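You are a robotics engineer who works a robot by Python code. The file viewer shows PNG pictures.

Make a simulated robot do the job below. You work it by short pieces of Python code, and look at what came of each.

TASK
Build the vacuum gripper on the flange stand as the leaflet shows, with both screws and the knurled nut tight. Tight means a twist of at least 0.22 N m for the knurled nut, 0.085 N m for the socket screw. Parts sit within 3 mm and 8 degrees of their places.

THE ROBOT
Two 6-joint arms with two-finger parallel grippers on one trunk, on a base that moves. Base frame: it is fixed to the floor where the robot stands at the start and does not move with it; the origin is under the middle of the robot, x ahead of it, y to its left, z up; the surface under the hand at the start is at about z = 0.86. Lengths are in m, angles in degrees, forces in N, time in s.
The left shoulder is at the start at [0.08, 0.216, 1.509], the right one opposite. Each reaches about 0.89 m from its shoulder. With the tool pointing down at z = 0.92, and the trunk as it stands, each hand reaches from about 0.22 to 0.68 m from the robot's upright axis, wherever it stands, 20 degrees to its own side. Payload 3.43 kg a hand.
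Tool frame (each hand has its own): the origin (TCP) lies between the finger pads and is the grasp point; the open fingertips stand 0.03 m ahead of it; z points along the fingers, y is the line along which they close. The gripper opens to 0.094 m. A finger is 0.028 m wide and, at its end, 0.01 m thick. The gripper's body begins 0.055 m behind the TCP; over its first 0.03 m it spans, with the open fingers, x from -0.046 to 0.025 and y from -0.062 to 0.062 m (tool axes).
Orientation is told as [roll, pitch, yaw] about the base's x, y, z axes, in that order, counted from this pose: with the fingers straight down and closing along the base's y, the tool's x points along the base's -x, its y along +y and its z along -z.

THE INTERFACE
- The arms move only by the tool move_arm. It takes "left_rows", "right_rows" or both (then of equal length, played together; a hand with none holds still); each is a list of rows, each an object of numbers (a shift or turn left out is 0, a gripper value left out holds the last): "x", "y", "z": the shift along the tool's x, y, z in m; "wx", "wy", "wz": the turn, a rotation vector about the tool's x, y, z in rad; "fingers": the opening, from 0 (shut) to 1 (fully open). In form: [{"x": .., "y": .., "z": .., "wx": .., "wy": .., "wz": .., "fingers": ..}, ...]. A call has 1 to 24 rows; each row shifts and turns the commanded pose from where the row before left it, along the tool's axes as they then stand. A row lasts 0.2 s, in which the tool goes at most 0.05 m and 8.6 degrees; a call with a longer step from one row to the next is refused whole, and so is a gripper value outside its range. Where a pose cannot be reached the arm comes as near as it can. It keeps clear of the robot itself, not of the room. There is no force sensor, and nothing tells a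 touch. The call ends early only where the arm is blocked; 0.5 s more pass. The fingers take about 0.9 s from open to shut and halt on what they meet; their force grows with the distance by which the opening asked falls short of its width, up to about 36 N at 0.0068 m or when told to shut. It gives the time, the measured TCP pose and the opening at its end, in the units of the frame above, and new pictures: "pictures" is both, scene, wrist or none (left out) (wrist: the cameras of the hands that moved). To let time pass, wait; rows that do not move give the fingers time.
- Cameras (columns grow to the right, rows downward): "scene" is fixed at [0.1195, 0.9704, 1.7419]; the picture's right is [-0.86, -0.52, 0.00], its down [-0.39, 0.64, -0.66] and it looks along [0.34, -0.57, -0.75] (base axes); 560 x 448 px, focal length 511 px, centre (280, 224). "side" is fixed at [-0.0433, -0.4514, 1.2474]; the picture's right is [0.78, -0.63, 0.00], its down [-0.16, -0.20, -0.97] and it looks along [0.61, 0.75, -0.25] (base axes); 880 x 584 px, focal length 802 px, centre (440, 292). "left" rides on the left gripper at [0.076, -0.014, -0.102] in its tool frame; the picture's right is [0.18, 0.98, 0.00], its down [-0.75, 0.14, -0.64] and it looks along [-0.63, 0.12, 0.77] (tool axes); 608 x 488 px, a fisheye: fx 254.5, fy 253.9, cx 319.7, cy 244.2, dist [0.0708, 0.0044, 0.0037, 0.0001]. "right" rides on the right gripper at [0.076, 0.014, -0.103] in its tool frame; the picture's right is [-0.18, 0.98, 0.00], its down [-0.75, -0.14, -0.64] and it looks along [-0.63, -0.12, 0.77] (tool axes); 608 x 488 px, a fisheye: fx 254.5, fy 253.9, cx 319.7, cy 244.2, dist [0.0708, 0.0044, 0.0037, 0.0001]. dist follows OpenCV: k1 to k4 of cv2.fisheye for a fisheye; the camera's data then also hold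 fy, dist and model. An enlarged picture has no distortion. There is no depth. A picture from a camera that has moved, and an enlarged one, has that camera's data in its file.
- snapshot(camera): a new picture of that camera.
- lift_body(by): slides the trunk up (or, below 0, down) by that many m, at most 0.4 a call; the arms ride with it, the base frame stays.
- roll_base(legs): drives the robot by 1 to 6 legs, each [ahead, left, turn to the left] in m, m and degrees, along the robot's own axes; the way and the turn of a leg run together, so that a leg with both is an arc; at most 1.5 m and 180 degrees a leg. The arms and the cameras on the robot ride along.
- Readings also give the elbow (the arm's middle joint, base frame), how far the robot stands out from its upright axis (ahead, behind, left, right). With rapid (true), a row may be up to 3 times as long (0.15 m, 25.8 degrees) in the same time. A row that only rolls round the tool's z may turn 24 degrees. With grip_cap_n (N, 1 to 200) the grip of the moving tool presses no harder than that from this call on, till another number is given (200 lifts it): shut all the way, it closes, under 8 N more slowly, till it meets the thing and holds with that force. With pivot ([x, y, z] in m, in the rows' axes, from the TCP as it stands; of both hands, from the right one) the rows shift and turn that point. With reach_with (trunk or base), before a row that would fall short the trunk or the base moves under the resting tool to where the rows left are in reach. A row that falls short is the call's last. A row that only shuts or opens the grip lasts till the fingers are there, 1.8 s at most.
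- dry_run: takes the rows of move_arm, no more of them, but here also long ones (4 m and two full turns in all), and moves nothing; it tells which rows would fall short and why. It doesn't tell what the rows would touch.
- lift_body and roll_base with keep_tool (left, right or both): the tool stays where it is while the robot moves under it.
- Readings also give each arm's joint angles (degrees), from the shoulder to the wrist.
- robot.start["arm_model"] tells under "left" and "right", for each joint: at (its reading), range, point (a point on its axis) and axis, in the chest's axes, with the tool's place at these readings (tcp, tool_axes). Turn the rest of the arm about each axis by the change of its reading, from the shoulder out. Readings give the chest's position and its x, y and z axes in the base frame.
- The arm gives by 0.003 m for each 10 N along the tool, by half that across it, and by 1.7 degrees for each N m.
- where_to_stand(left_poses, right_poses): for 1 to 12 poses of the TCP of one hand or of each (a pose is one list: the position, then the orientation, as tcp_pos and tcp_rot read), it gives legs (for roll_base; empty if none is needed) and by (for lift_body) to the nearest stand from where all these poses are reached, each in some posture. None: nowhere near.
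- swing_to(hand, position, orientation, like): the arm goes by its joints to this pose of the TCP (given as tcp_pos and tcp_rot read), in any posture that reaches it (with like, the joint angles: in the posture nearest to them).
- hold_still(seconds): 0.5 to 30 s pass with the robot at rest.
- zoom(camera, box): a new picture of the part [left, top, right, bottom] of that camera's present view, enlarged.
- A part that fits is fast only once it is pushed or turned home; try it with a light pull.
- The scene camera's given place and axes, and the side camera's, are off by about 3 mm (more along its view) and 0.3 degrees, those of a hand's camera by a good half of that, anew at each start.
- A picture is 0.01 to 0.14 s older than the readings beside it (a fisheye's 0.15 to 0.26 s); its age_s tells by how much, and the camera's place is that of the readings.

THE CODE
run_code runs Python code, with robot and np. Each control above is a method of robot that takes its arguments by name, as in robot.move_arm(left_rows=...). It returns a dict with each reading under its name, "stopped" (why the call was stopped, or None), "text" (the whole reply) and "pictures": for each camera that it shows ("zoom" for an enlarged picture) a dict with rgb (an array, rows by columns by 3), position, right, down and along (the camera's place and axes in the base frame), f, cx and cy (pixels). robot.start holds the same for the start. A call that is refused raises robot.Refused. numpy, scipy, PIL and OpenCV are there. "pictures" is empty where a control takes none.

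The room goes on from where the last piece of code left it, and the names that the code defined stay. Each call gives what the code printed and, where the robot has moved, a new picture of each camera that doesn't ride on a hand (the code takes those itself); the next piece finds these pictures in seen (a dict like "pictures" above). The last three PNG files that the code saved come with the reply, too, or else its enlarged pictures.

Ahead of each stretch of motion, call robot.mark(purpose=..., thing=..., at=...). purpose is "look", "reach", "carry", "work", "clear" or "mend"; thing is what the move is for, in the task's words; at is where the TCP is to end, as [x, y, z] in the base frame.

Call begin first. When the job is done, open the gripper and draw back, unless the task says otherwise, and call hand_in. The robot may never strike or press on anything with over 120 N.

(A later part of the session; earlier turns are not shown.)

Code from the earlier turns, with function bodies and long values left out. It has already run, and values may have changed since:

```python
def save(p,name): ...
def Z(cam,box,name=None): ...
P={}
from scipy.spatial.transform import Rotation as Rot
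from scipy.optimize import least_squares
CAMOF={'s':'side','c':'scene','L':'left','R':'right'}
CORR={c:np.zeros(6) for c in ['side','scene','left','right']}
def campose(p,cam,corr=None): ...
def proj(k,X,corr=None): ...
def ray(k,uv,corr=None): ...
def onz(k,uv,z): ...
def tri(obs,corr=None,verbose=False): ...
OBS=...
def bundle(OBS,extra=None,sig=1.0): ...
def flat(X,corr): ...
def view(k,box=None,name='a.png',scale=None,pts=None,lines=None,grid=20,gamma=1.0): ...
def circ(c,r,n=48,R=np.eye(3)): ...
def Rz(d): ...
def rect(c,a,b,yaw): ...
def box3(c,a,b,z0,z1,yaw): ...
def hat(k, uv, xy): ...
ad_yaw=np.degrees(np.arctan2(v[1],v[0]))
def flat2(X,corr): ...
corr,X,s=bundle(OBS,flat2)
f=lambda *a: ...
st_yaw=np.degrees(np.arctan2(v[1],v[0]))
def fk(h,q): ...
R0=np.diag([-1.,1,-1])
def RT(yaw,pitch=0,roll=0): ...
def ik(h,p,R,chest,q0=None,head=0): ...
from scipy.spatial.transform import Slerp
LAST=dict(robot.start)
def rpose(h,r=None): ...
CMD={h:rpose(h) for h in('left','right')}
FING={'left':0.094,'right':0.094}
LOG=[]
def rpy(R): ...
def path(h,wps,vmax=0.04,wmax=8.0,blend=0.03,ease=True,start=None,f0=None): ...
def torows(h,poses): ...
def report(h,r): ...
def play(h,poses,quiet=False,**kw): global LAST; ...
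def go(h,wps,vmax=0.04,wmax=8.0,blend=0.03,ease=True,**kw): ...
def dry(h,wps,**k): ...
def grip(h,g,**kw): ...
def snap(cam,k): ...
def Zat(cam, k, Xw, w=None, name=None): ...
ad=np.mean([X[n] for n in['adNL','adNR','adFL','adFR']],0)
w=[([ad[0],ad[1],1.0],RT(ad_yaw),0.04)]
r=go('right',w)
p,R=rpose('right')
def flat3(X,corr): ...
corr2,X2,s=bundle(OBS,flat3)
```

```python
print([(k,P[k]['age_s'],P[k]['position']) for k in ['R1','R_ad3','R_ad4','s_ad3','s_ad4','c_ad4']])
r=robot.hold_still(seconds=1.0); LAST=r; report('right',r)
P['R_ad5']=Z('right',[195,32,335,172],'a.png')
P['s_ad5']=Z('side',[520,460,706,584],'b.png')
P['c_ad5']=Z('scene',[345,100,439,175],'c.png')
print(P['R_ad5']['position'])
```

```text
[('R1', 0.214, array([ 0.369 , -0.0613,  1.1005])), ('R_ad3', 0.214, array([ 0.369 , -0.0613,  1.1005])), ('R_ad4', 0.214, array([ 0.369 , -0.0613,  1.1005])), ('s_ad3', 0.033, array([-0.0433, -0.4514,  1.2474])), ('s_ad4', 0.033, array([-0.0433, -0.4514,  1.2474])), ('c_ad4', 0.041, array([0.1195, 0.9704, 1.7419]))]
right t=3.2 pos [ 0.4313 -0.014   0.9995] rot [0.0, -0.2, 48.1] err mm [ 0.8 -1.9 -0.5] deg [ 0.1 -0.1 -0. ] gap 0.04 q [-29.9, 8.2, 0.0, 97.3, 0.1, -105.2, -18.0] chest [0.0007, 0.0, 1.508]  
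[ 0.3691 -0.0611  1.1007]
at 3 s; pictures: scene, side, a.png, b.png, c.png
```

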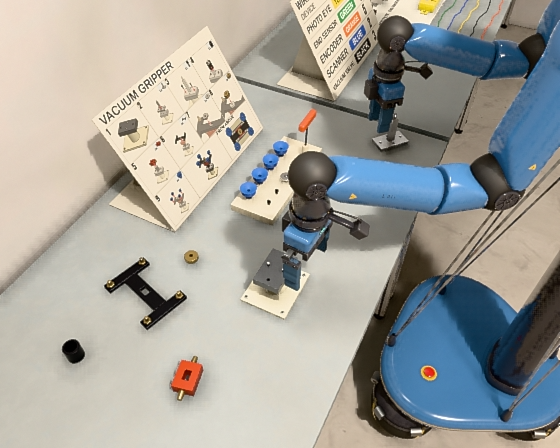

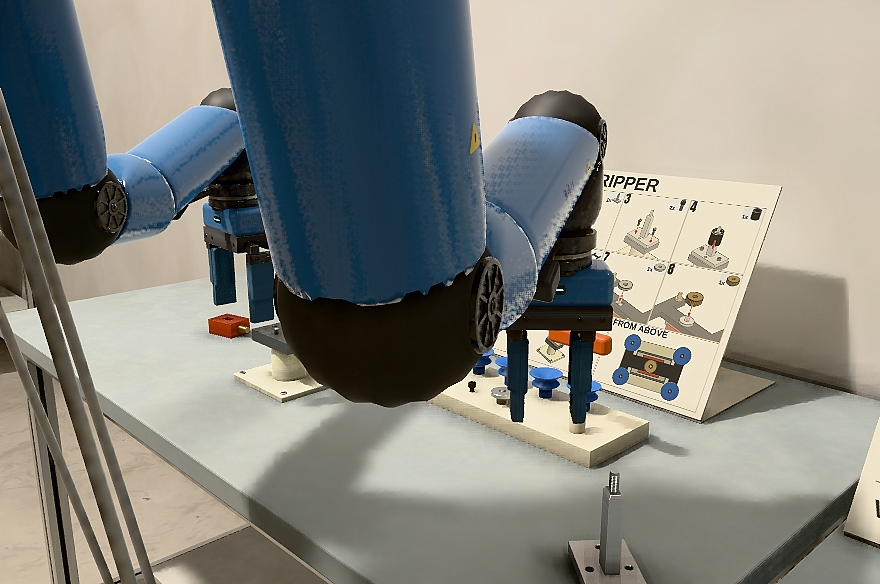

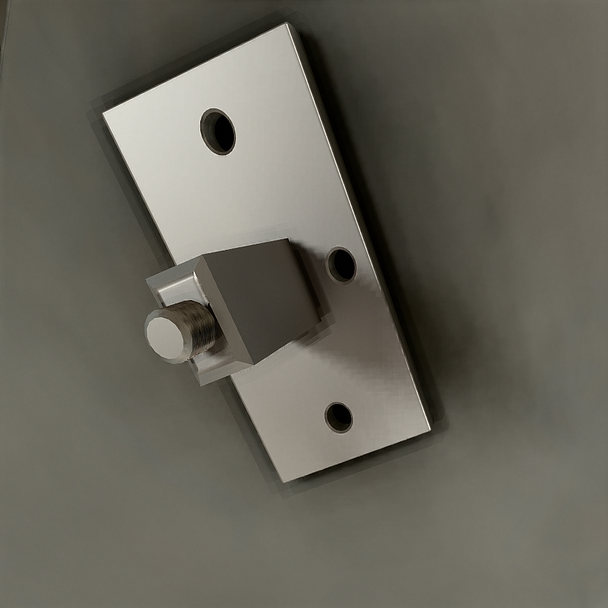

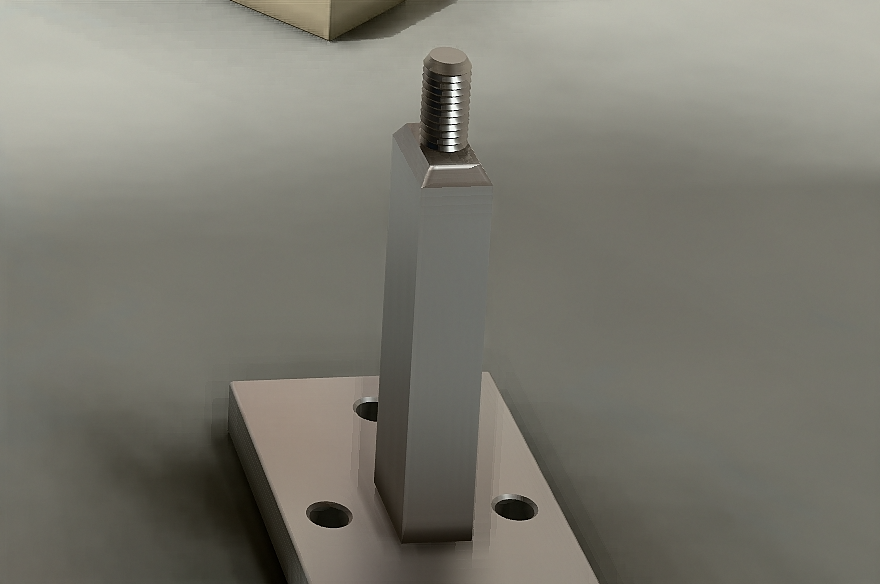

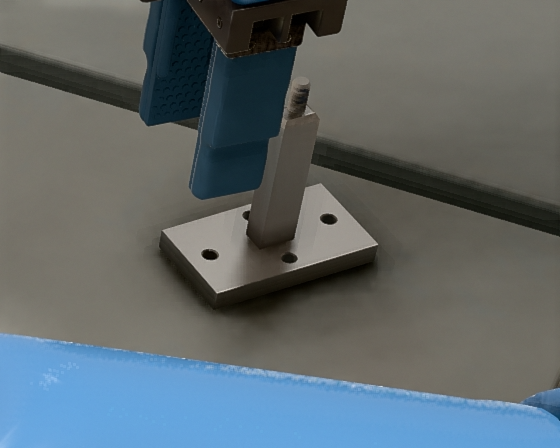

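```python
OBS.update({
'a2NL':{'R_ad5':(286,22),'c_ad5':(378,245)},
'a2NR':{'R_ad5':(103,112),'c_ad5':(321,184)},
'a2FL':{'R_ad5':(431,430),'c_ad5':(216,294),'s_ad5':(230,382)},
'a2FR':{'R_ad5':(283,483),'c_ad5':(162,231),'s_ad5':(489,372)},
'a2hN':{'R_ad5':(218,132),'c_ad5':(329,218.5)},
'a2hL':{'R_ad5':(342,265),'c_ad5':(289,258),'s_ad5':(329,514)},
'a2hF':{'R_ad5':(338.5,417),'c_ad5':(210,254.5)},
'a2top':{'R_ad5':(164,338),'c_ad5':(302,82),'s_ad5':(447.5,55.5)},
})
corr2,X2,s=bundle(OBS,flat3); print(corr2,s.cost)
for n in list(OBS)[-8:]+['hR','hL','scr1','scr2']: print(n,X2[n],{k:np.round(proj(k,X2[n],corr2)-uv,1).tolist() for k,uv in OBS[n].items()})
for n in list(OBS)[-8:-1]: print(n,[ (k,onz(k,uv,.8702)) for k,uv in OBS[n].items()])
```

```text
{'side': array([ 0.0028,  0.0013, -0.0012,  0.0014,  0.0015,  0.0029]), 'scene': array([-0.0008,  0.    , -0.0035, -0.0029,  0.0024,  0.001 ]), 'left': array([-0.0013, -0.0014, -0.0005,  0.0013, -0.001 ,  0.0004]), 'right': array([-0.0001,  0.0004, -0.0042, -0.0014, -0.0019,  0.0014])} 40.64463962967744
a2NL [ 0.3746 -0.1192  0.87  ] {'R_ad5': [0.2, -0.1], 'c_ad5': [-0.2, -0.6]}
a2NR [ 0.4128 -0.1462  0.87  ] {'R_ad5': [-0.1, 0.0], 'c_ad5': [0.1, 0.2]}
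a2FL [ 0.4229 -0.0509  0.8699] {'R_ad5': [0.1, 0.1], 'c_ad5': [0.7, -0.4], 's_ad5': [0.1, -0.4]}
a2FR [ 0.4615 -0.0783  0.8699] {'R_ad5': [-0.1, -0.2], 'c_ad5': [-0.1, -0.5], 's_ad5': [-0.2, -0.2]}
a2hN [ 0.4002 -0.1241  0.8701] {'R_ad5': [-0.3, -0.1], 'c_ad5': [-0.4, 1.1]}
a2hL [ 0.4049 -0.0895  0.8701] {'R_ad5': [-0.9, 0.5], 'c_ad5': [-0.0, 0.3], 's_ad5': [-0.6, 0.6]}
a2hF [ 0.4359 -0.0736  0.87  ] {'R_ad5': [-0.3, 0.2], 'c_ad5': [0.3, 0.5]}
a2top [ 0.418  -0.0988  0.9551] {'R_ad5': [0.7, -0.1], 'c_ad5': [0.2, -0.8], 's_ad5': [0.5, 0.0]}
hR [0.4386 0.4297 0.9295] {'s_stand': [0.5, -0.1], 'L_stand': [0.3, -0.6]}
hL [0.4341 0.4912 0.9296] {'s_stand': [0.3, 0.4], 'L_stand': [0.1, -0.6], 'c_stand': [-0.4, 0.0]}
scr1 [0.5646 0.279  0.8921] {'s_tray': [0.3, 0.1], 'c_tray': [1.1, 0.2], 'R_tray': [1.4, 0.8]}
scr2 [0.5676 0.2392 0.8921] {'s_tray': [0.1, 0.3], 'c_tray': [0.9, 0.2], 'R_tray': [0.9, 1.1]}
a2NL [('R_ad5', array([ 0.374 , -0.1179,  0.8702])), ('c_ad5', array([ 0.3755, -0.1174,  0.8702]))]
a2NR [('R_ad5', array([ 0.4121, -0.1448,  0.8702])), ('c_ad5', array([ 0.414 , -0.1448,  0.8702]))]
a2FL [('R_ad5', array([ 0.422 , -0.0497,  0.8702])), ('c_ad5', array([ 0.424 , -0.049 ,  0.8702])), ('s_ad5', array([ 0.4241, -0.0486,  0.8702]))]
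a2FR [('R_ad5', array([ 0.4606, -0.077 ,  0.8702])), ('c_ad5', array([ 0.4622, -0.0765,  0.8702])), ('s_ad5', array([ 0.4629, -0.0759,  0.8702]))]
a2hN [('R_ad5', array([ 0.3994, -0.1227,  0.8702])), ('c_ad5', array([ 0.4014, -0.1235,  0.8702]))]
a2hL [('R_ad5', array([ 0.4039, -0.0881,  0.8702])), ('c_ad5', array([ 0.4061, -0.0885,  0.8702])), ('s_ad5', array([ 0.4068, -0.0868,  0.8702]))]
a2hF [('R_ad5', array([ 0.435 , -0.0723,  0.8702])), ('c_ad5', array([ 0.4371, -0.0725,  0.8702]))]
at 3 s; pictures: none, as the robot has not moved
```

```python
CORR.update(corr2); X=X2
ad=np.mean([X[n] for n in['a2NL','a2NR','a2FL','a2FR']],0); v=X['a2FL']+X['a2FR']-X['a2NL']-X['a2NR']; ad_yaw=np.degrees(np.arctan2(v[1],v[0])); print(ad,ad_yaw)
robot.mark(purpose='reach',thing='adapter plate with column',at=[float(ad[0]),float(ad[1]),0.925])
r=go('right',[([ad[0],ad[1],0.998],RT(ad_yaw)),([ad[0],ad[1],0.975],None)],blend=0.015)
Zat('right','R_ad6',ad+[0,0,0.05],170,'a.png')
Zat('side','s_ad6',ad+[0,0,0.08],150,'b.png')
Zat('scene','c_ad6',ad+[0,0,0.05],94,'c.png')
p,R=rpose('right'); print(R.T@(P['R_ad6']['position']-p))
```

```text
[ 0.418  -0.0987  0.87  ] 54.57062735829898
right t=4.5 pos [ 0.4173 -0.0984  0.9731] rot [0.0, 0.3, 54.6] err mm [-0.7  0.3 -1.9] deg [-0.2  0.2  0. ] gap 0.04 q [-19.2, 0.1, 0.0, 102.3, -0.1, -102.5, -35.3] chest [0.0006, 0.0003, 1.5082]  
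[ 0.0769  0.0143 -0.102 ]
at 4 s; pictures: scene, side, a.png, b.png, c.png
```

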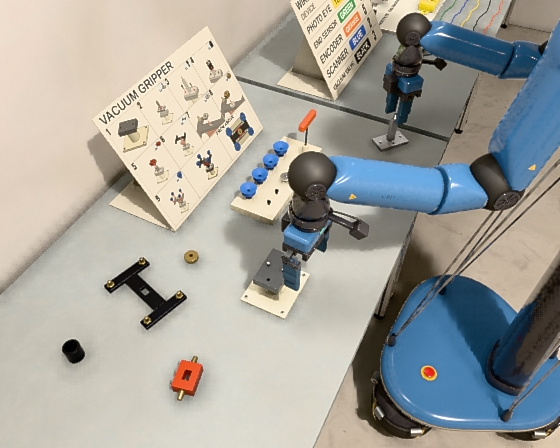

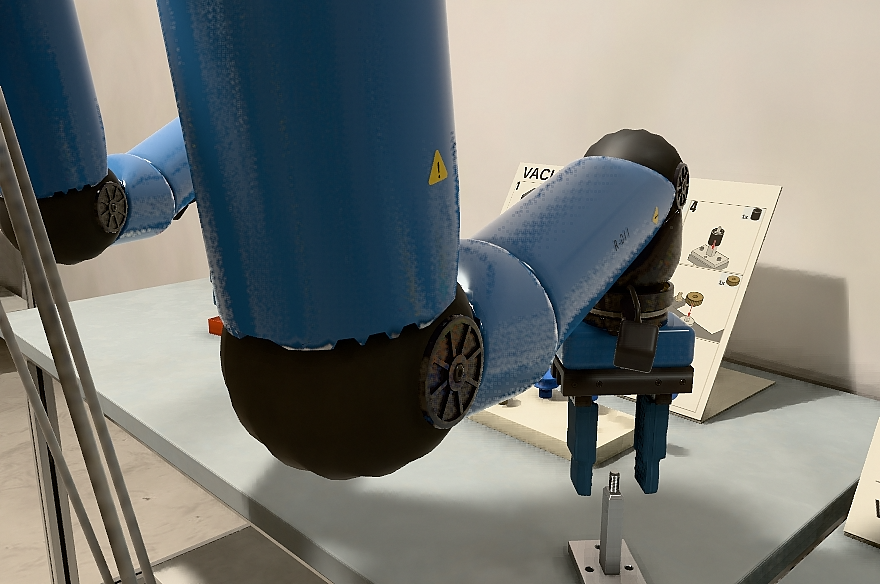

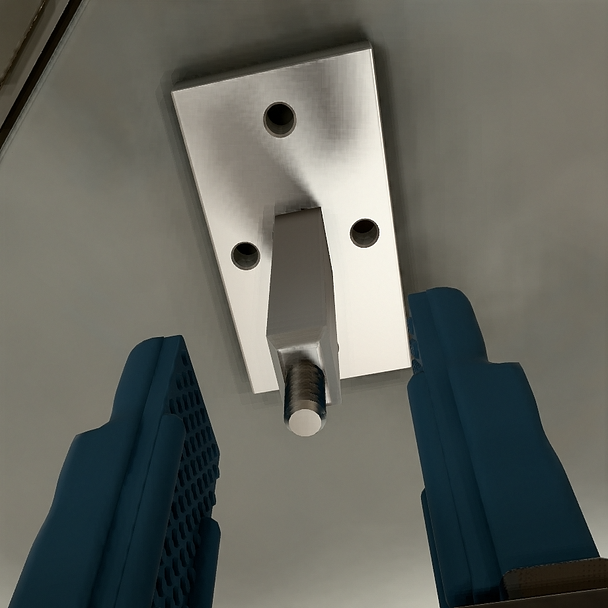

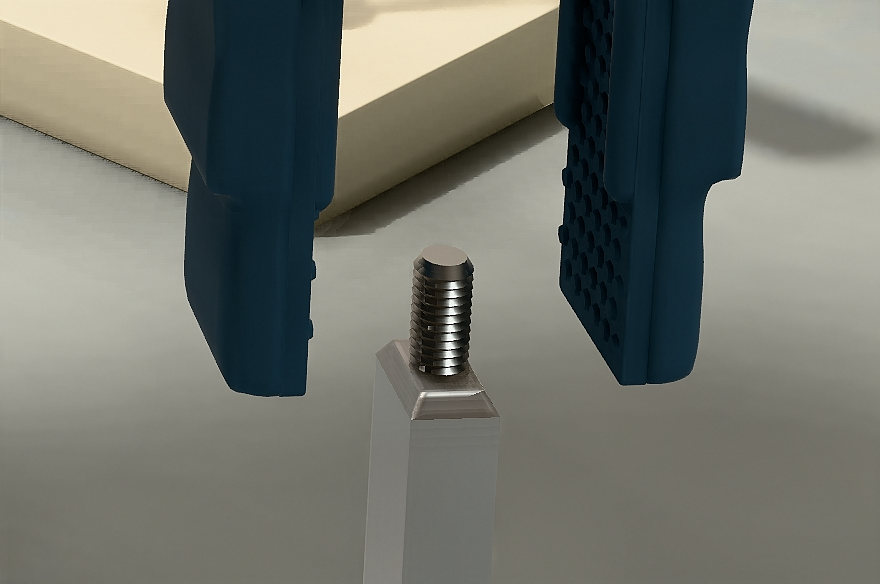

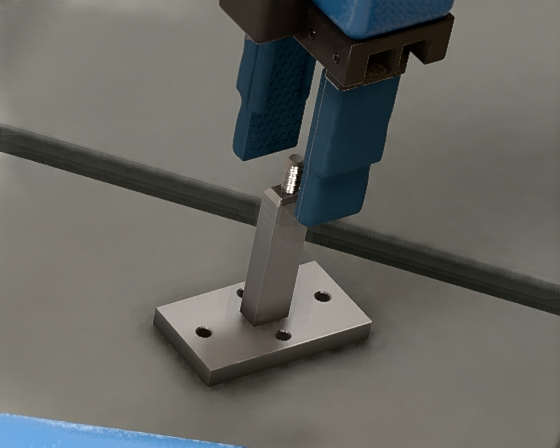

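```python
p,R=rpose('right')
for n,o in {'-y+x':{'s_ad6':(622,385),'R_ad6':(182,335),'c_ad6':(298,146)},'-y-x':{'s_ad6':(560,287),'R_ad6':(219,455),'c_ad6':(243,160)},'+y+x':{'s_ad6':(305,395),'R_ad6':(408,293)},'stud':{'s_ad6':(445,256),'R_ad6':(305,422),'c_ad6':(296,158)},'hN':{'R_ad6':(280,119),'c_ad6':(322,297)},'hL':{'R_ad6':(365,233),'c_ad6':(283,335)}}.items():
    Y=tri(o,verbose=True); print(n,'tool',R.T@(Y-p))
for k in ['R0','R1','R_ad5','R_ad6']:
    print(k,P[k]['position'],P[k]['right'],P[k]['down'],P[k]['along'])
Rc=np.array([P['R_ad6'][a] for a in('right','down','along')]).T; print(R.T@Rc)
p0,R_0=rpose('right',robot.start); Rc=np.array([P['R0'][a] for a in('right','down','along')]).T; print(R_0.T@Rc)
```

```text
[ 0.4257 -0.1226  0.9437] {'s_ad6': [0.4, -0.6], 'R_ad6': [0.7, -1.2], 'c_ad6': [-1.5, 0.3]}
-y+x tool [ 0.0148 -0.0209  0.0295]
[ 0.4417 -0.1003  0.9435] {'s_ad6': [1.0, -1.2], 'R_ad6': [1.1, -1.6], 'c_ad6': [-1.0, 1.7]}
-y-x tool [-0.0127 -0.021   0.0295]
[ 0.3916 -0.0985  0.9437] {'s_ad6': [1.1, 0.3], 'R_ad6': [1.5, 0.4]}
+y+x tool [0.0148 0.0209 0.0295]
[ 0.4185 -0.0985  0.9549] {'s_ad6': [-0.4, -1.0], 'R_ad6': [-0.7, -1.5], 'c_ad6': [-1.2, 1.0]}
stud tool [-0.0007 -0.0011  0.0182]
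[ 0.4008 -0.1237  0.8704] {'R_ad6': [0.3, -0.4], 'c_ad6': [-0.9, -0.5]}
hN tool [ 0.0297 -0.0013  0.1029]
[ 0.4055 -0.0894  0.8708] {'R_ad6': [0.5, -0.5], 'c_ad6': [-1.1, -0.6]}
hL tool [-0.0011  0.0148  0.1023]
R0 [0.4479 0.1097 1.2317] [0.1835 0.983  0.0017] [ 0.7532 -0.1416  0.6423] [ 0.6317 -0.1167 -0.7664]
R1 [ 0.369  -0.0613  1.1005] [-0.6075  0.7943  0.0031] [0.6075 0.4621 0.6462] [ 0.5118  0.3943 -0.7632]
R_ad5 [ 0.3691 -0.0611  1.1007] [-0.6067  0.7949  0.0029] [0.6078 0.4616 0.6462] [ 0.5123  0.3937 -0.7632]
R_ad6 [ 0.3614 -0.1524  1.0755] [-0.6941  0.7199 -0.0007] [0.5526 0.5334 0.6404] [ 0.4614  0.4441 -0.768 ]
[[-0.1847 -0.7515 -0.6333]
 [ 0.9828 -0.1415 -0.1188]
 [-0.0003 -0.6443  0.7647]]
[[-0.1852 -0.7541 -0.6302]
 [ 0.9827 -0.1429 -0.1178]
 [-0.0014 -0.641   0.7675]]
at 4 s; pictures: none, as the robot has not moved
```

```python
def mount(h):
    s=1 if h=='right' else -1; ph=np.radians(10.6); pt=np.radians(40)
    rad=np.array([np.cos(ph),s*np.sin(ph),0]); right=np.array([-s*np.sin(ph),np.cos(ph),0]); along=-rad*np.sin(pt)+np.array([0,0,np.cos(pt)])
    return np.array([0.076,s*0.0142,-0.1025]),np.array([right,np.cross(along,right),along]).T
def toolc(k):
    h=CAMOF[k[0]]; p=P[k]; Rc=np.array([p['right'],p['down'],p['along']]).T; U,_,Vt=np.linalg.svd(Rc); Rc=U@Vt
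    m,Rm=mount(h); R=Rc@Rm.T; return np.array(p['position'])-R@m,R
for k in ['L0','R0','R1','R_ad5','R_ad6']:
    p,R=toolc(k); print(k,p,rpy(R))
MD=[]
def pose(h):
    k=h[0].upper()+'_'; snap(h,k); p,R=toolc(k); MD.append((h,rpose(h),(p,R),CMD[h]))
    print(h,'cam-pose',p,np.round(rpy(R),2),'- cmd mm',np.round((p-CMD[h][0])*1000,1),'deg',np.round(np.degrees(Rot.from_matrix(R@CMD[h][1].T).as_rotvec()),2)); return p,R
p,R=pose('right')
d=np.array([0.4184,-0.0986,0])-[p[0],p[1],0]; c=CMD['right'][0]+d
r=go('right',[([c[0],c[1],0.931],None,0.024)],vmax=0.03)
r=grip('right',0.0)
pose('right')
Zat('right','R_ad7',ad+[0,0,0.02],200,'a.png')
robot.mark(purpose='carry',thing='adapter plate with column',at=[0.4365,0.4611,1.0])
r=go('right',[([c[0]+0.005,c[1]+0.03,1.03],RT(ad_yaw+8))])
pose('right')
Zat('right','R_ad8',CMD['right'][0]-[0,0,0.04],200,'b.png')
```

```text
L0 [0.3725 0.4537 1.0003] [ 0.0777  0.042  -0.0045]
R0 [0.5239 0.0957 1.1292] [0.0975 0.0148 0.0267]
R1 [ 0.4306 -0.0138  0.9983] [ 0.1267 -0.2784 48.0071]
R_ad5 [ 0.4307 -0.0137  0.9985] [ 0.1145 -0.2779 47.9514]
R_ad6 [ 0.4169 -0.099   0.9728] [-0.0068  0.1818 54.5541]
right cam-pose [ 0.4169 -0.099   0.9728] [-0.01  0.18 54.55] - cmd mm [-1.1 -0.3 -2.2] deg [-0.15  0.1  -0.02]
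right t=5.5 pos [ 0.417  -0.0992  0.9323] rot [0.0, 0.3, 54.6] err mm [-2.5 -0.9  1.3] deg [-0.2  0.2  0. ] gap 0.0241 q [-19.2, 0.2, 0.0, 94.7, -0.1, -95.1, -35.3] chest [0.0004, -0.0003, 1.5076]  
right t=6.5 pos [ 0.4171 -0.0992  0.9318] rot [0.1, 0.3, 54.6] err mm [-2.4 -0.9  0.8] deg [-0.2  0.3  0. ] gap 0.013 q [-19.2, 0.3, 0.0, 94.6, -0.1, -95.1, -35.3] chest [0.0004, -0.0001, 1.5076]  
right cam-pose [ 0.4181 -0.0986  0.9319] [ 0.08  0.32 54.56] - cmd mm [-1.4 -0.3  0.9] deg [-0.21  0.25 -0.01]
right t=7.8 pos [ 0.4237 -0.0699  1.0289] rot [0.3, -0.1, 62.4] err mm [-0.8 -1.6 -1.1] deg [ 0.2  0.2 -0.2] gap 0.013 q [-22.8, 4.4, 0.0, 107.7, 0.3, -112.1, -39.5] chest [0.0006, -0.0002, 1.5076]  
right cam-pose [ 0.4224 -0.0699  1.0304] [ 0.37 -0.09 62.42] - cmd mm [-2.1 -1.6  0.4] deg [ 0.25  0.29 -0.15]
at 8 s; pictures: scene, side, a.png, b.png
```

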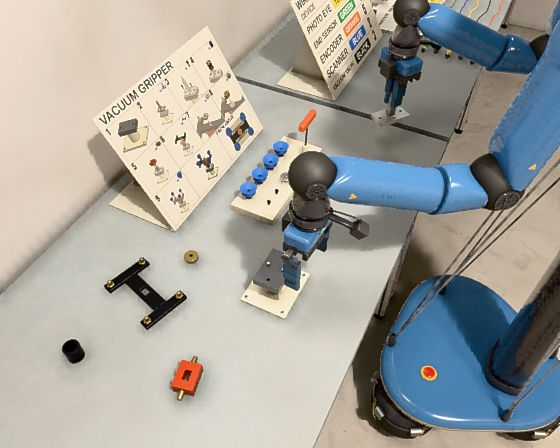

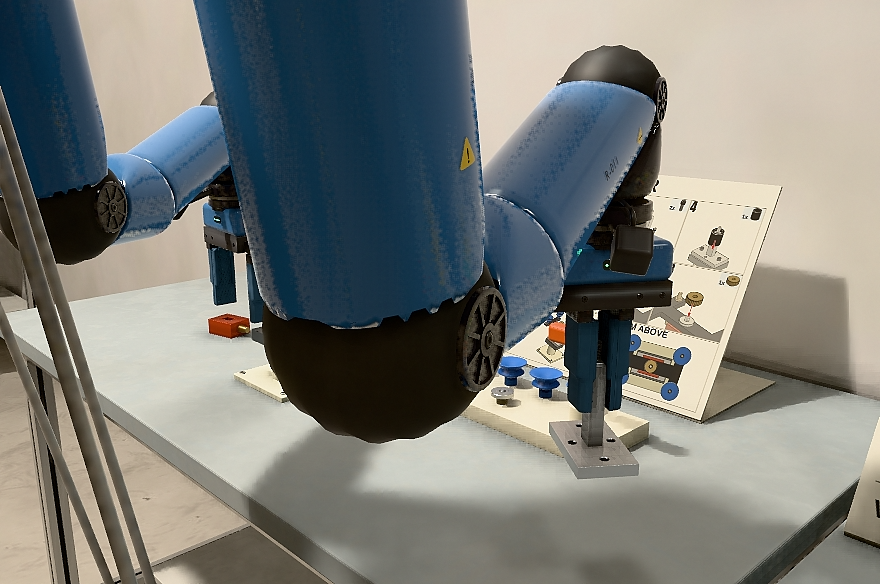

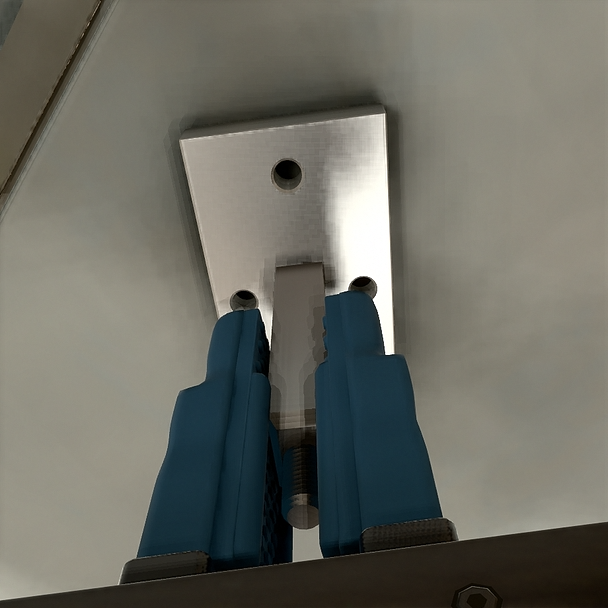

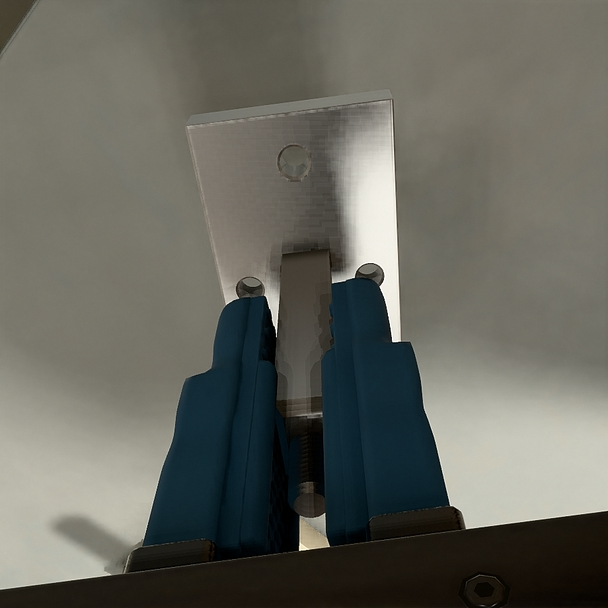

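```python
def rebase(r):
    # both commanded poses ride with the chest
    global LAST
    old=LAST; LAST=r
    def T(x): return np.array(x['chest position']),np.array(x['chest axes']).T
    (p0,A0),(p1,A1)=T(old),T(r); dy=np.degrees(np.arctan2(A1[1,0],A1[0,0])-np.arctan2(A0[1,0],A0[0,0])); D=Rz(dy)
    for h in CMD: CMD[h]=(p1+D@(CMD[h][0]-p0),D@CMD[h][1])
r=robot.roll_base(legs=[[-0.022,0.32,0]]); print(r['text']); rebase(r)
pose('right'); pose('left')
st=np.mean([X[n] for n in ['stA','stB','stC','stD']],0); print(st)
```

```text
time: 10.5
left_tcp_pos: [0.351, 0.7747, 1.0001]
left_tcp_rot: [0.1, 0.0, 0.1]
left_finger_gap: 0.0938
left_joint angles: [39.1, 4.0, 0.0, 102.6, 0.0, -106.6, -39.1]
left_elbow: [0.1043, 0.5759, 1.1479]
right_tcp_pos: [0.4017, 0.2494, 1.0297]
right_tcp_rot: [0.3, -0.3, 62.7]
right_finger_gap: 0.013
right_joint angles: [-22.8, 4.4, 0.0, 107.7, 0.3, -112.1, -39.4]
right_elbow: [0.119, 0.1291, 1.1503]
trunk travel left (down, up): [-0.84, 0.0]
robot x, y, heading: [-0.0221, 0.3191, 0.4]
stands out: [0.478, 0.348, 0.514, 0.338]
chest position: [-0.0211, 0.3175, 1.5085]
chest axes: [[1.0, 0.0028, -0.0005], [-0.0028, 1.0, 0.0018], [0.0005, -0.0018, 1.0]]
right cam-pose [0.4006 0.2493 1.0309] [ 0.31 -0.2  62.51] - cmd mm [-2.4 -1.3 -0. ] deg [ 0.32  0.19 -0.22]
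left cam-pose [0.3478 0.7733 1.0012] [0.07 0.11 0.2 ] - cmd mm [-2.6  1.7  0.3] deg [0.07 0.11 0.04]
[0.4362 0.4604 0.9294]
at 11 s; pictures: scene, side
```

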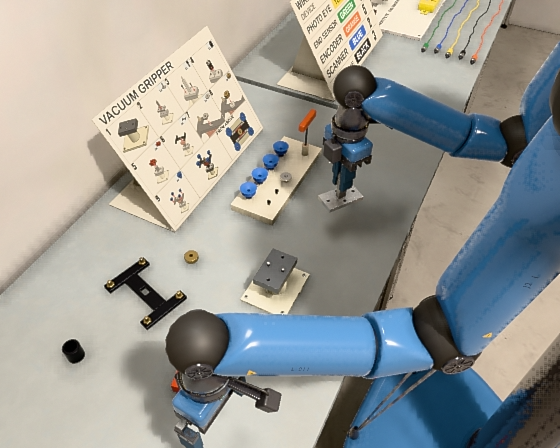

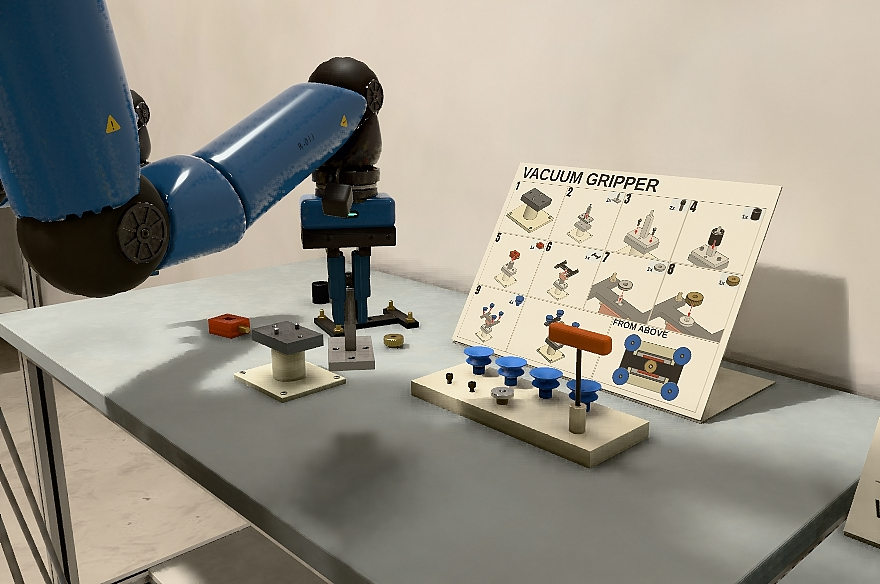

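```python
P['c_st1']=Z('scene',[228,218,322,293]); view('c_st1',(150,150,450,448),'a.png')
P['s_st1']=Z('side',[215,270,362,368]); view('s_st1',(200,280,660,560),'b.png')
r=go('right',[([0.4375,0.4610,1.024],RT(st_yaw))])
pose('right')
Zat('right','R_ad9',CMD['right'][0]-[0,0,0.07],170,'c.png')
```

```text
right t=12.5 pos [0.4366 0.462  1.0235] rot [-0.1, -0.3, 94.2] err mm [-0.9  1.  -0.5] deg [ 0.3 -0.1 -0.2] gap 0.013 q [-43.1, 27.7, 0.0, 73.2, 0.2, -100.7, -50.7] chest [-0.023, 0.3204, 1.5084]  
right cam-pose [0.4365 0.4624 1.0238] [-0.08 -0.23 94.03] - cmd mm [-1.   1.4 -0.2] deg [ 0.24 -0.06 -0.39]
at 13 s; pictures: scene, side, a.png, b.png, c.png
```

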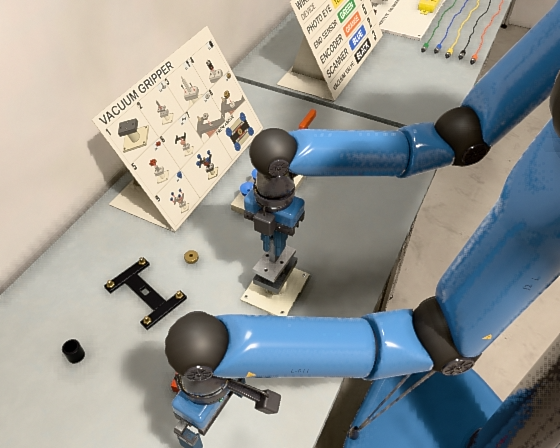

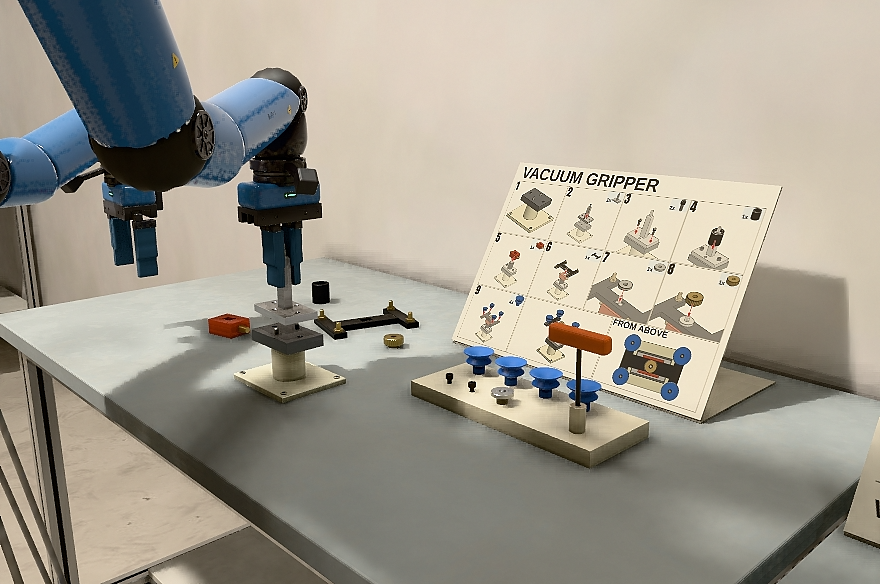

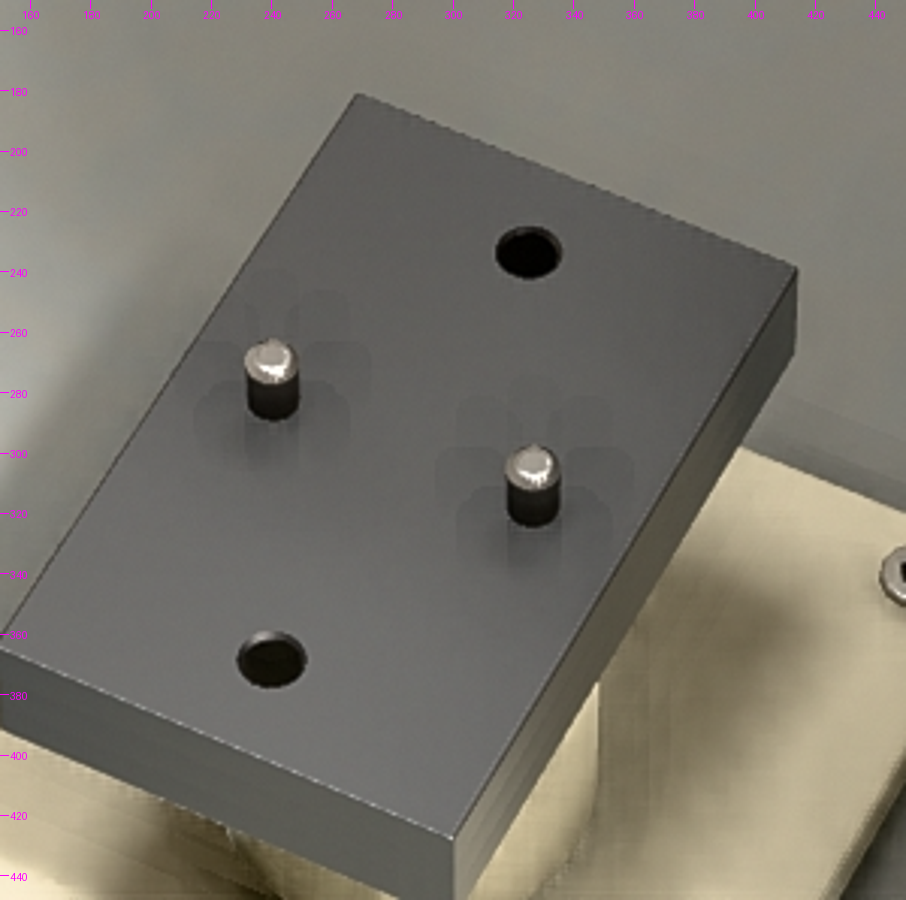

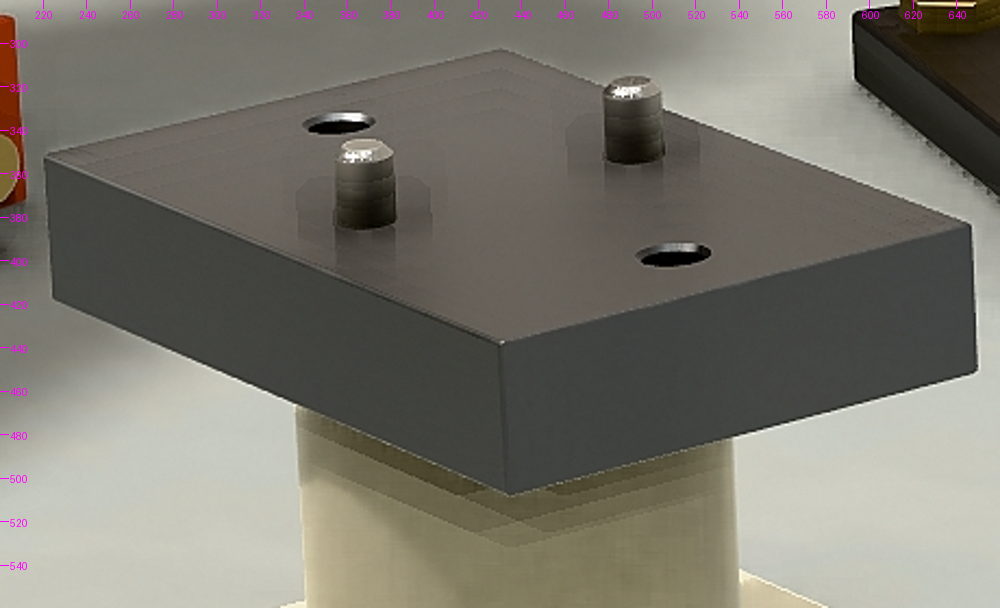

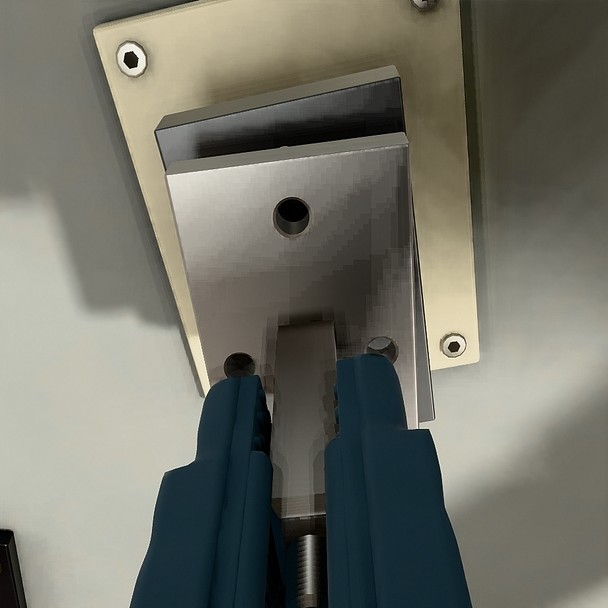

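```python
P['c_a']=Z('scene',[228,218,322,293]); view('c_a',(130,130,430,448),'a.png')
P['s_a']=Z('side',[215,270,362,368]); view('s_a',(200,140,660,450),'b.png')
```

```text
at 13 s; pictures: a.png, b.png
```

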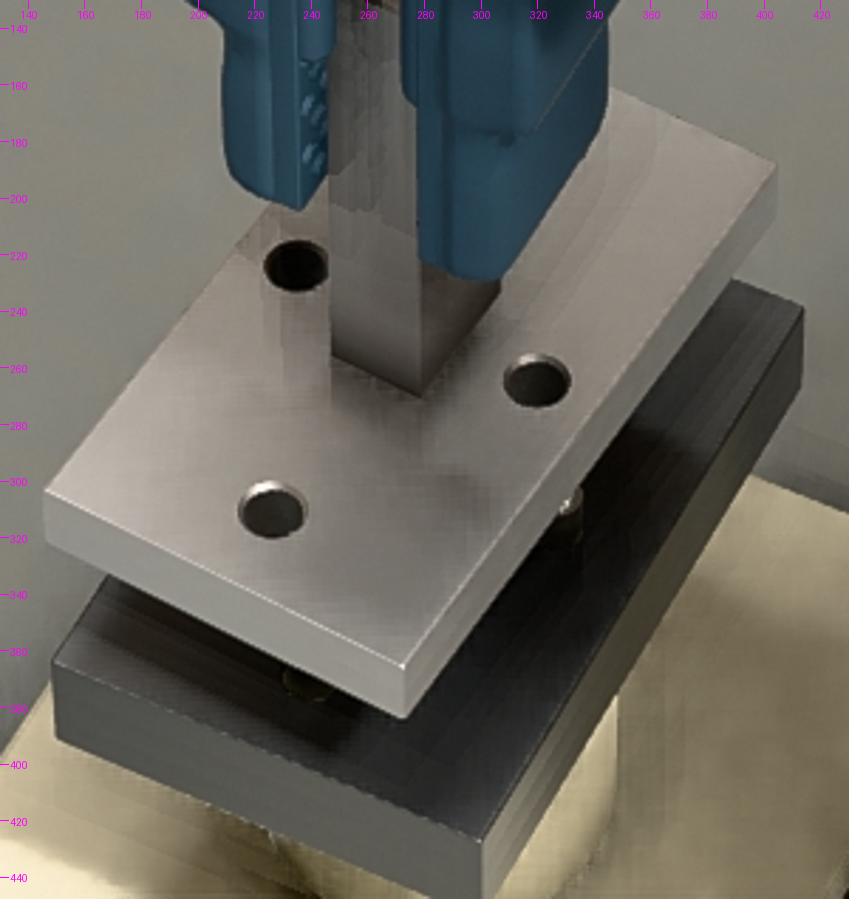

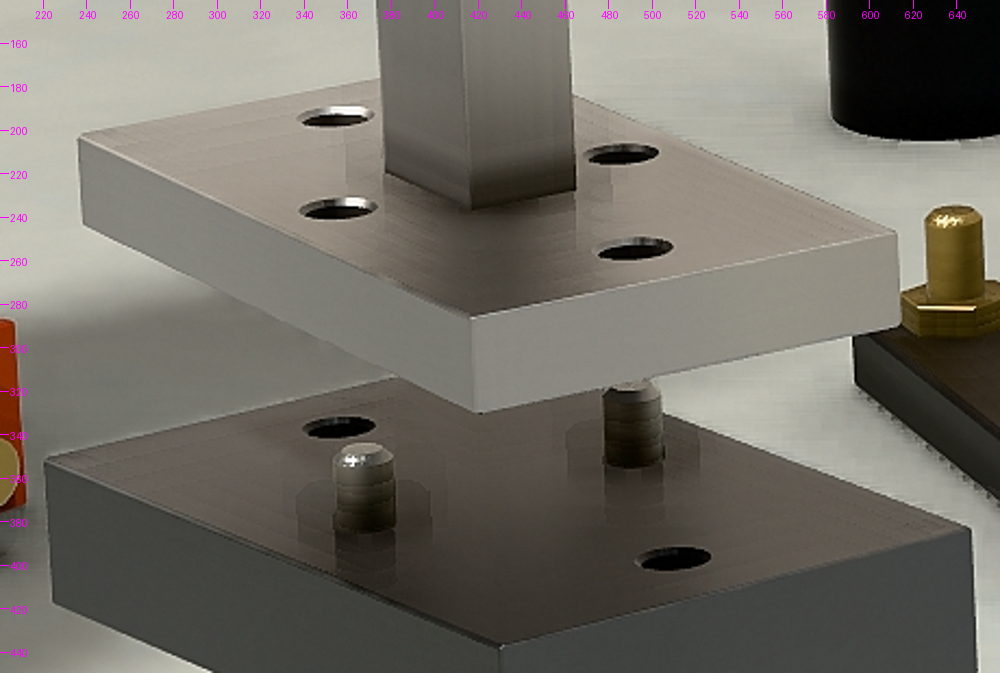

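```python
VW={}
_view=view
def view(k,box=None,name='a.png',scale=None,**kw):
    H,W=P[k]['rgb'].shape[:2]; b=box or (0,0,W,H); l,t,r_,b_=[int(round(v)) for v in b]
    s=scale or min(1000/(r_-l),900/(b_-t)); VW[k]=(l,t,s); return _view(k,box,name,scale,**kw)
def V(k,U,Vv): l,t,s=VW[k]; return (l+U/s,t+Vv/s)
def vw(k,box): l,t,r_,b_=box; VW[k]=(l,t,min(1000/(r_-l),900/(b_-t)))
vw('c_a',(130,130,430,448)); vw('s_a',(200,140,660,450)); vw('c_st1',(150,150,450,448)); vw('s_st1',(200,280,660,560))
def fitpose(obs,p0,yaw0,tilt=True):
    # obs: list of (picture, object point, pixel)
    def T(x): return x[:3],Rot.from_euler('xyz',[x[3],x[4],x[5]],degrees=True).as_matrix() 
    def res(x):
        p,R=T(x); r=[proj(k,p+R@np.array(q,float))-uv for k,q,uv in obs]
        r.append(np.array([x[3],x[4]])*(0.01 if tilt else 1000)); return np.concatenate(r)
    s=least_squares(res,list(p0)+[0,0,yaw0],x_scale=[1e-3]*3+[1]*3)
    return s.x[:3],T(s.x)[1],np.round(s.fun[:-2],1)
def eul(R): return np.round(Rot.from_matrix(R).as_euler('xyz',degrees=True),2)
# object frame: x along the long axis (+y of the base), y to base -x
a,b=0.0425,0.0275
so=[('c_st1',(-a,-b,0),V('c_st1',357,93)),('c_st1',(-a,b,0),V('c_st1',798,268)),('c_st1',(a,b,0),V('c_st1',454,839)),('c_st1',(-.031,0,0),V('c_st1',529,252)),('c_st1',(.031,0,0),V('c_st1',272,659)),
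('c_st1',(0,-.016,.008),V('c_st1',272,355)),('c_st1',(0,.016,.008),V('c_st1',533,462)),
('s_st1',(a,b,0),V('s_st1',45,156)),('s_st1',(-a,b,0),V('s_st1',501,344)),('s_st1',(-a,-b,0),V('s_st1',971,224)),('s_st1',(a,-b,0),V('s_st1',500,49)),('s_st1',(-.031,0,0),V('s_st1',673,254)),('s_st1',(.031,0,0),V('s_st1',339,123))]
stp,stR,e=fitpose(so,st,94); print(stp,eul(stR),e)
a,b=0.0418,0.0237
ao=[('c_a',(a,-b,0),V('c_a',44,490)),('c_a',(a,b,0),V('c_a',403,665)),('c_a',(-a,b,0),V('c_a',777,164)),('c_a',(.031,0,0),V('c_a',272,509)),('c_a',(0,.016,0),V('c_a',537,380)),('c_a',(0,-.016,0),V('c_a',297,265)),
('s_a',(a,b,0),V('s_a',78,137)),('s_a',(-a,b,0),V('s_a',471,318)),('s_a',(-a,-b,0),V('s_a',896,232)),('s_a',(.031,0,0),V('s_a',335,116)),('s_a',(-.031,0,0),V('s_a',635,248)),('s_a',(0,.016,0),V('s_a',338,208)),('s_a',(0,-.016,0),V('s_a',621,154))]
ap,aR,e=fitpose(ao,st+[0,0,.03],94); print(ap,eul(aR),e); print(ap-stp)
```

```text
[0.4361 0.4603 0.9295] [-0.2   0.   94.43] [-0.   0.4 -1.  -0.1 -0.3 -1.2 -0.   0.2  0.5  0.3  0.4  0.4  0.5  0.1  0.6 -0.1  0.5 -0.5 -1.5 -0.7  0.9 -0.4  0.2  0.9 -0.7  0.6]
[0.4369 0.4626 0.9618] [-0.15 -0.44 90.12] [-0.2 -0.5  0.2  0.8  0.4 -0.2  0.5  0.5  0.   0.4  0.3  0.5  0.2 -1.3  0.5 -0.3  0.5 -0.7  0.4  0.4 -0.9  0.5  0.4  0.6  0.   0.1]
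[0.0008 0.0024 0.0323]
at 13 s; pictures: none, as the robot has not moved
```

```python
for k,pts in {'R_ad6':[(172,92),(372,48),(280,119),(245,255),(365,233)],'R_ad7':[(180,139),(385,113),(286.5,174),(243,300),(363,287)],'R_ad8':[(187,126),(392,99),(294,162),(250,288),(370,274)],'R_ad9':[(165,173),(408,144),(292,217),(239,366),(382,350)]}.items():
    p,R=toolc(k); o=[(k,q,uv) for q,uv in zip([(-a,-b,0),(-a,b,0),(-.031,0,0),(0,-.016,0),(0,.016,0)],pts)]
    q,Q,e=fitpose(o,p-[0,0,.062],rpy(R)[2]); print(k,R.T@(q-p),eul(Q),np.round(rpy(R),2),e)
```

```text
R_ad6 [-0.0023 -0.0014  0.1035] [-0.23  0.45 54.66] [-0.01  0.18 54.55] [-0.3 -0.6 -0.   0.   0.1  0.6  0.7  0.3 -0.4 -0.3]
R_ad7 [ 0.     -0.0005  0.0625] [ 0.56  1.65 50.58] [ 0.08  0.32 54.56] [-0.5 -0.3 -0.  -0.5  0.7  0.7  1.  -0.1 -1.1  0.3]
R_ad8 [-0.0003 -0.0004  0.0629] [-0.24  0.71 58.42] [ 0.37 -0.09 62.42] [-0.5  0.1  0.1 -0.1  0.5 -0.3  0.9 -0.  -0.9  0.4]
R_ad9 [ 0.0001 -0.0006  0.0618] [ 0.12  0.66 89.79] [-0.08 -0.23 94.03] [-0.4  0.5  0.5 -0.7  0.3 -0.3  1.3 -0.4 -1.7  0.9]
at 13 s; pictures: none, as the robot has not moved
```

```python
def nudge(h,d,dyaw=0,f=None,**kw):
    p,R=CMD[h]; return go(h,[(p+np.array(d,float),Rz(dyaw)@R,f)],**kw)
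robot.mark(purpose='carry',thing='adapter plate onto the stand pins',at=[0.4361,0.4603,1.001])
r=nudge('right',[-0.0008,-0.0024,-0.012],4.3,vmax=0.008)
pose('right')
P['c_a']=Z('scene',[228,218,322,293]); view('c_a',(130,130,430,448),'a.png')
P['s_a']=Z('side',[215,270,362,368]); view('s_a',(200,140,660,450),'b.png')
```

```text
right t=14.0 pos [0.4356 0.4598 1.0114] rot [0.2, -0.2, 98.4] err mm [-1.1  1.2 -0.6] deg [ 0.2  0.2 -0.3] gap 0.013 q [-42.9, 26.9, 0.0, 72.2, 0.2, -99.2, -55.3] chest [-0.0228, 0.3207, 1.5083]  
right cam-pose [0.4367 0.4582 1.0122] [ 0.16 -0.14 98.38] - cmd mm [-0.  -0.4  0.2] deg [ 0.12  0.18 -0.34]
at 14 s; pictures: scene, side, a.png, b.png
```

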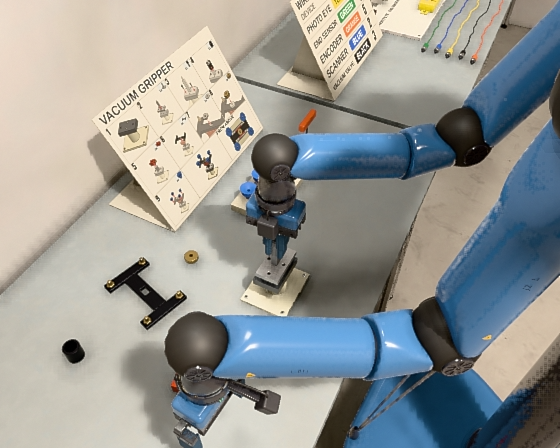

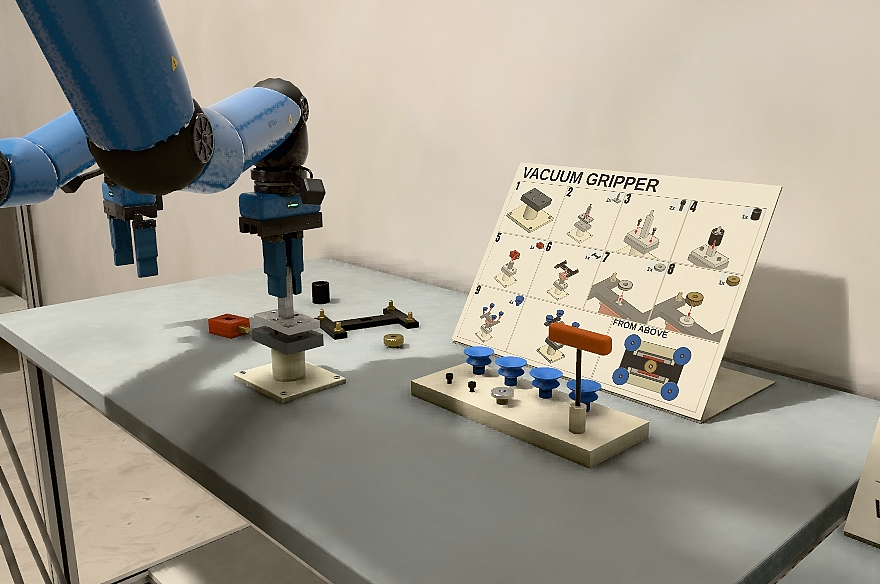

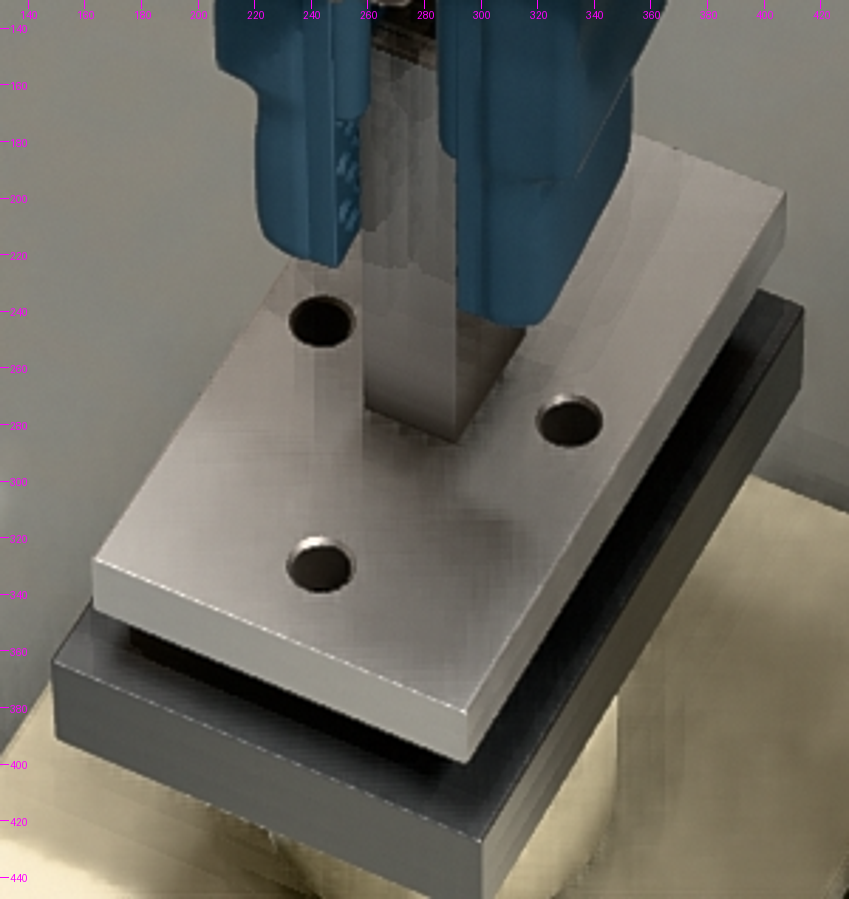

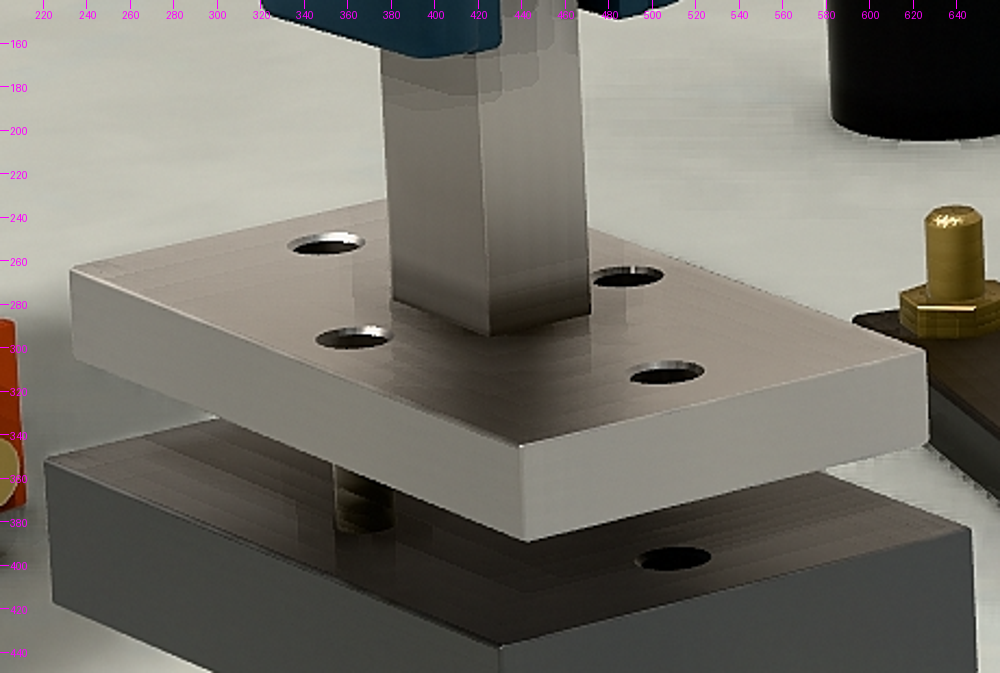

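```python
def adfit(c,s_):
    o=[('c_a',q,V('c_a',*uv)) for q,uv in zip([(a,-b,0),(a,b,0),(-a,b,0),(.031,0,0),(0,.016,0),(0,-.016,0)],c)]+[('s_a',q,V('s_a',*uv)) for q,uv in zip([(a,b,0),(-a,b,0),(-a,-b,0),(.031,0,0),(-.031,0,0),(0,.016,0),(0,-.016,0)],s_)]
    ap,aR,e=fitpose(o,st+[0,0,.03],94); print(ap,eul(aR),e); print('rel mm',(ap-stp)*1000); return ap,aR
ap,aR=adfit([(92,559),(467,711),(786,191),(320,564),(569,420),(322,321)],[(70,268),(521,446),(926,349),(326,243),(667,372),(353,337),(627,276)])
```

```text
[0.4354 0.4589 0.9497] [-0.02 -0.41 94.48] [ 0.2 -0.5 -0.5  0.3 -0.3 -0.2  0.6  0.3  0.1  0.2  0.   0.1 -0.1 -0.7  0.4 -0.3 -0.2 -0.3  0.2  0.4 -1.   0.3  1.4  0.5 -0.6  0.1]
rel mm [-0.7058 -1.3569 20.2265]
at 14 s; pictures: none, as the robot has not moved
```

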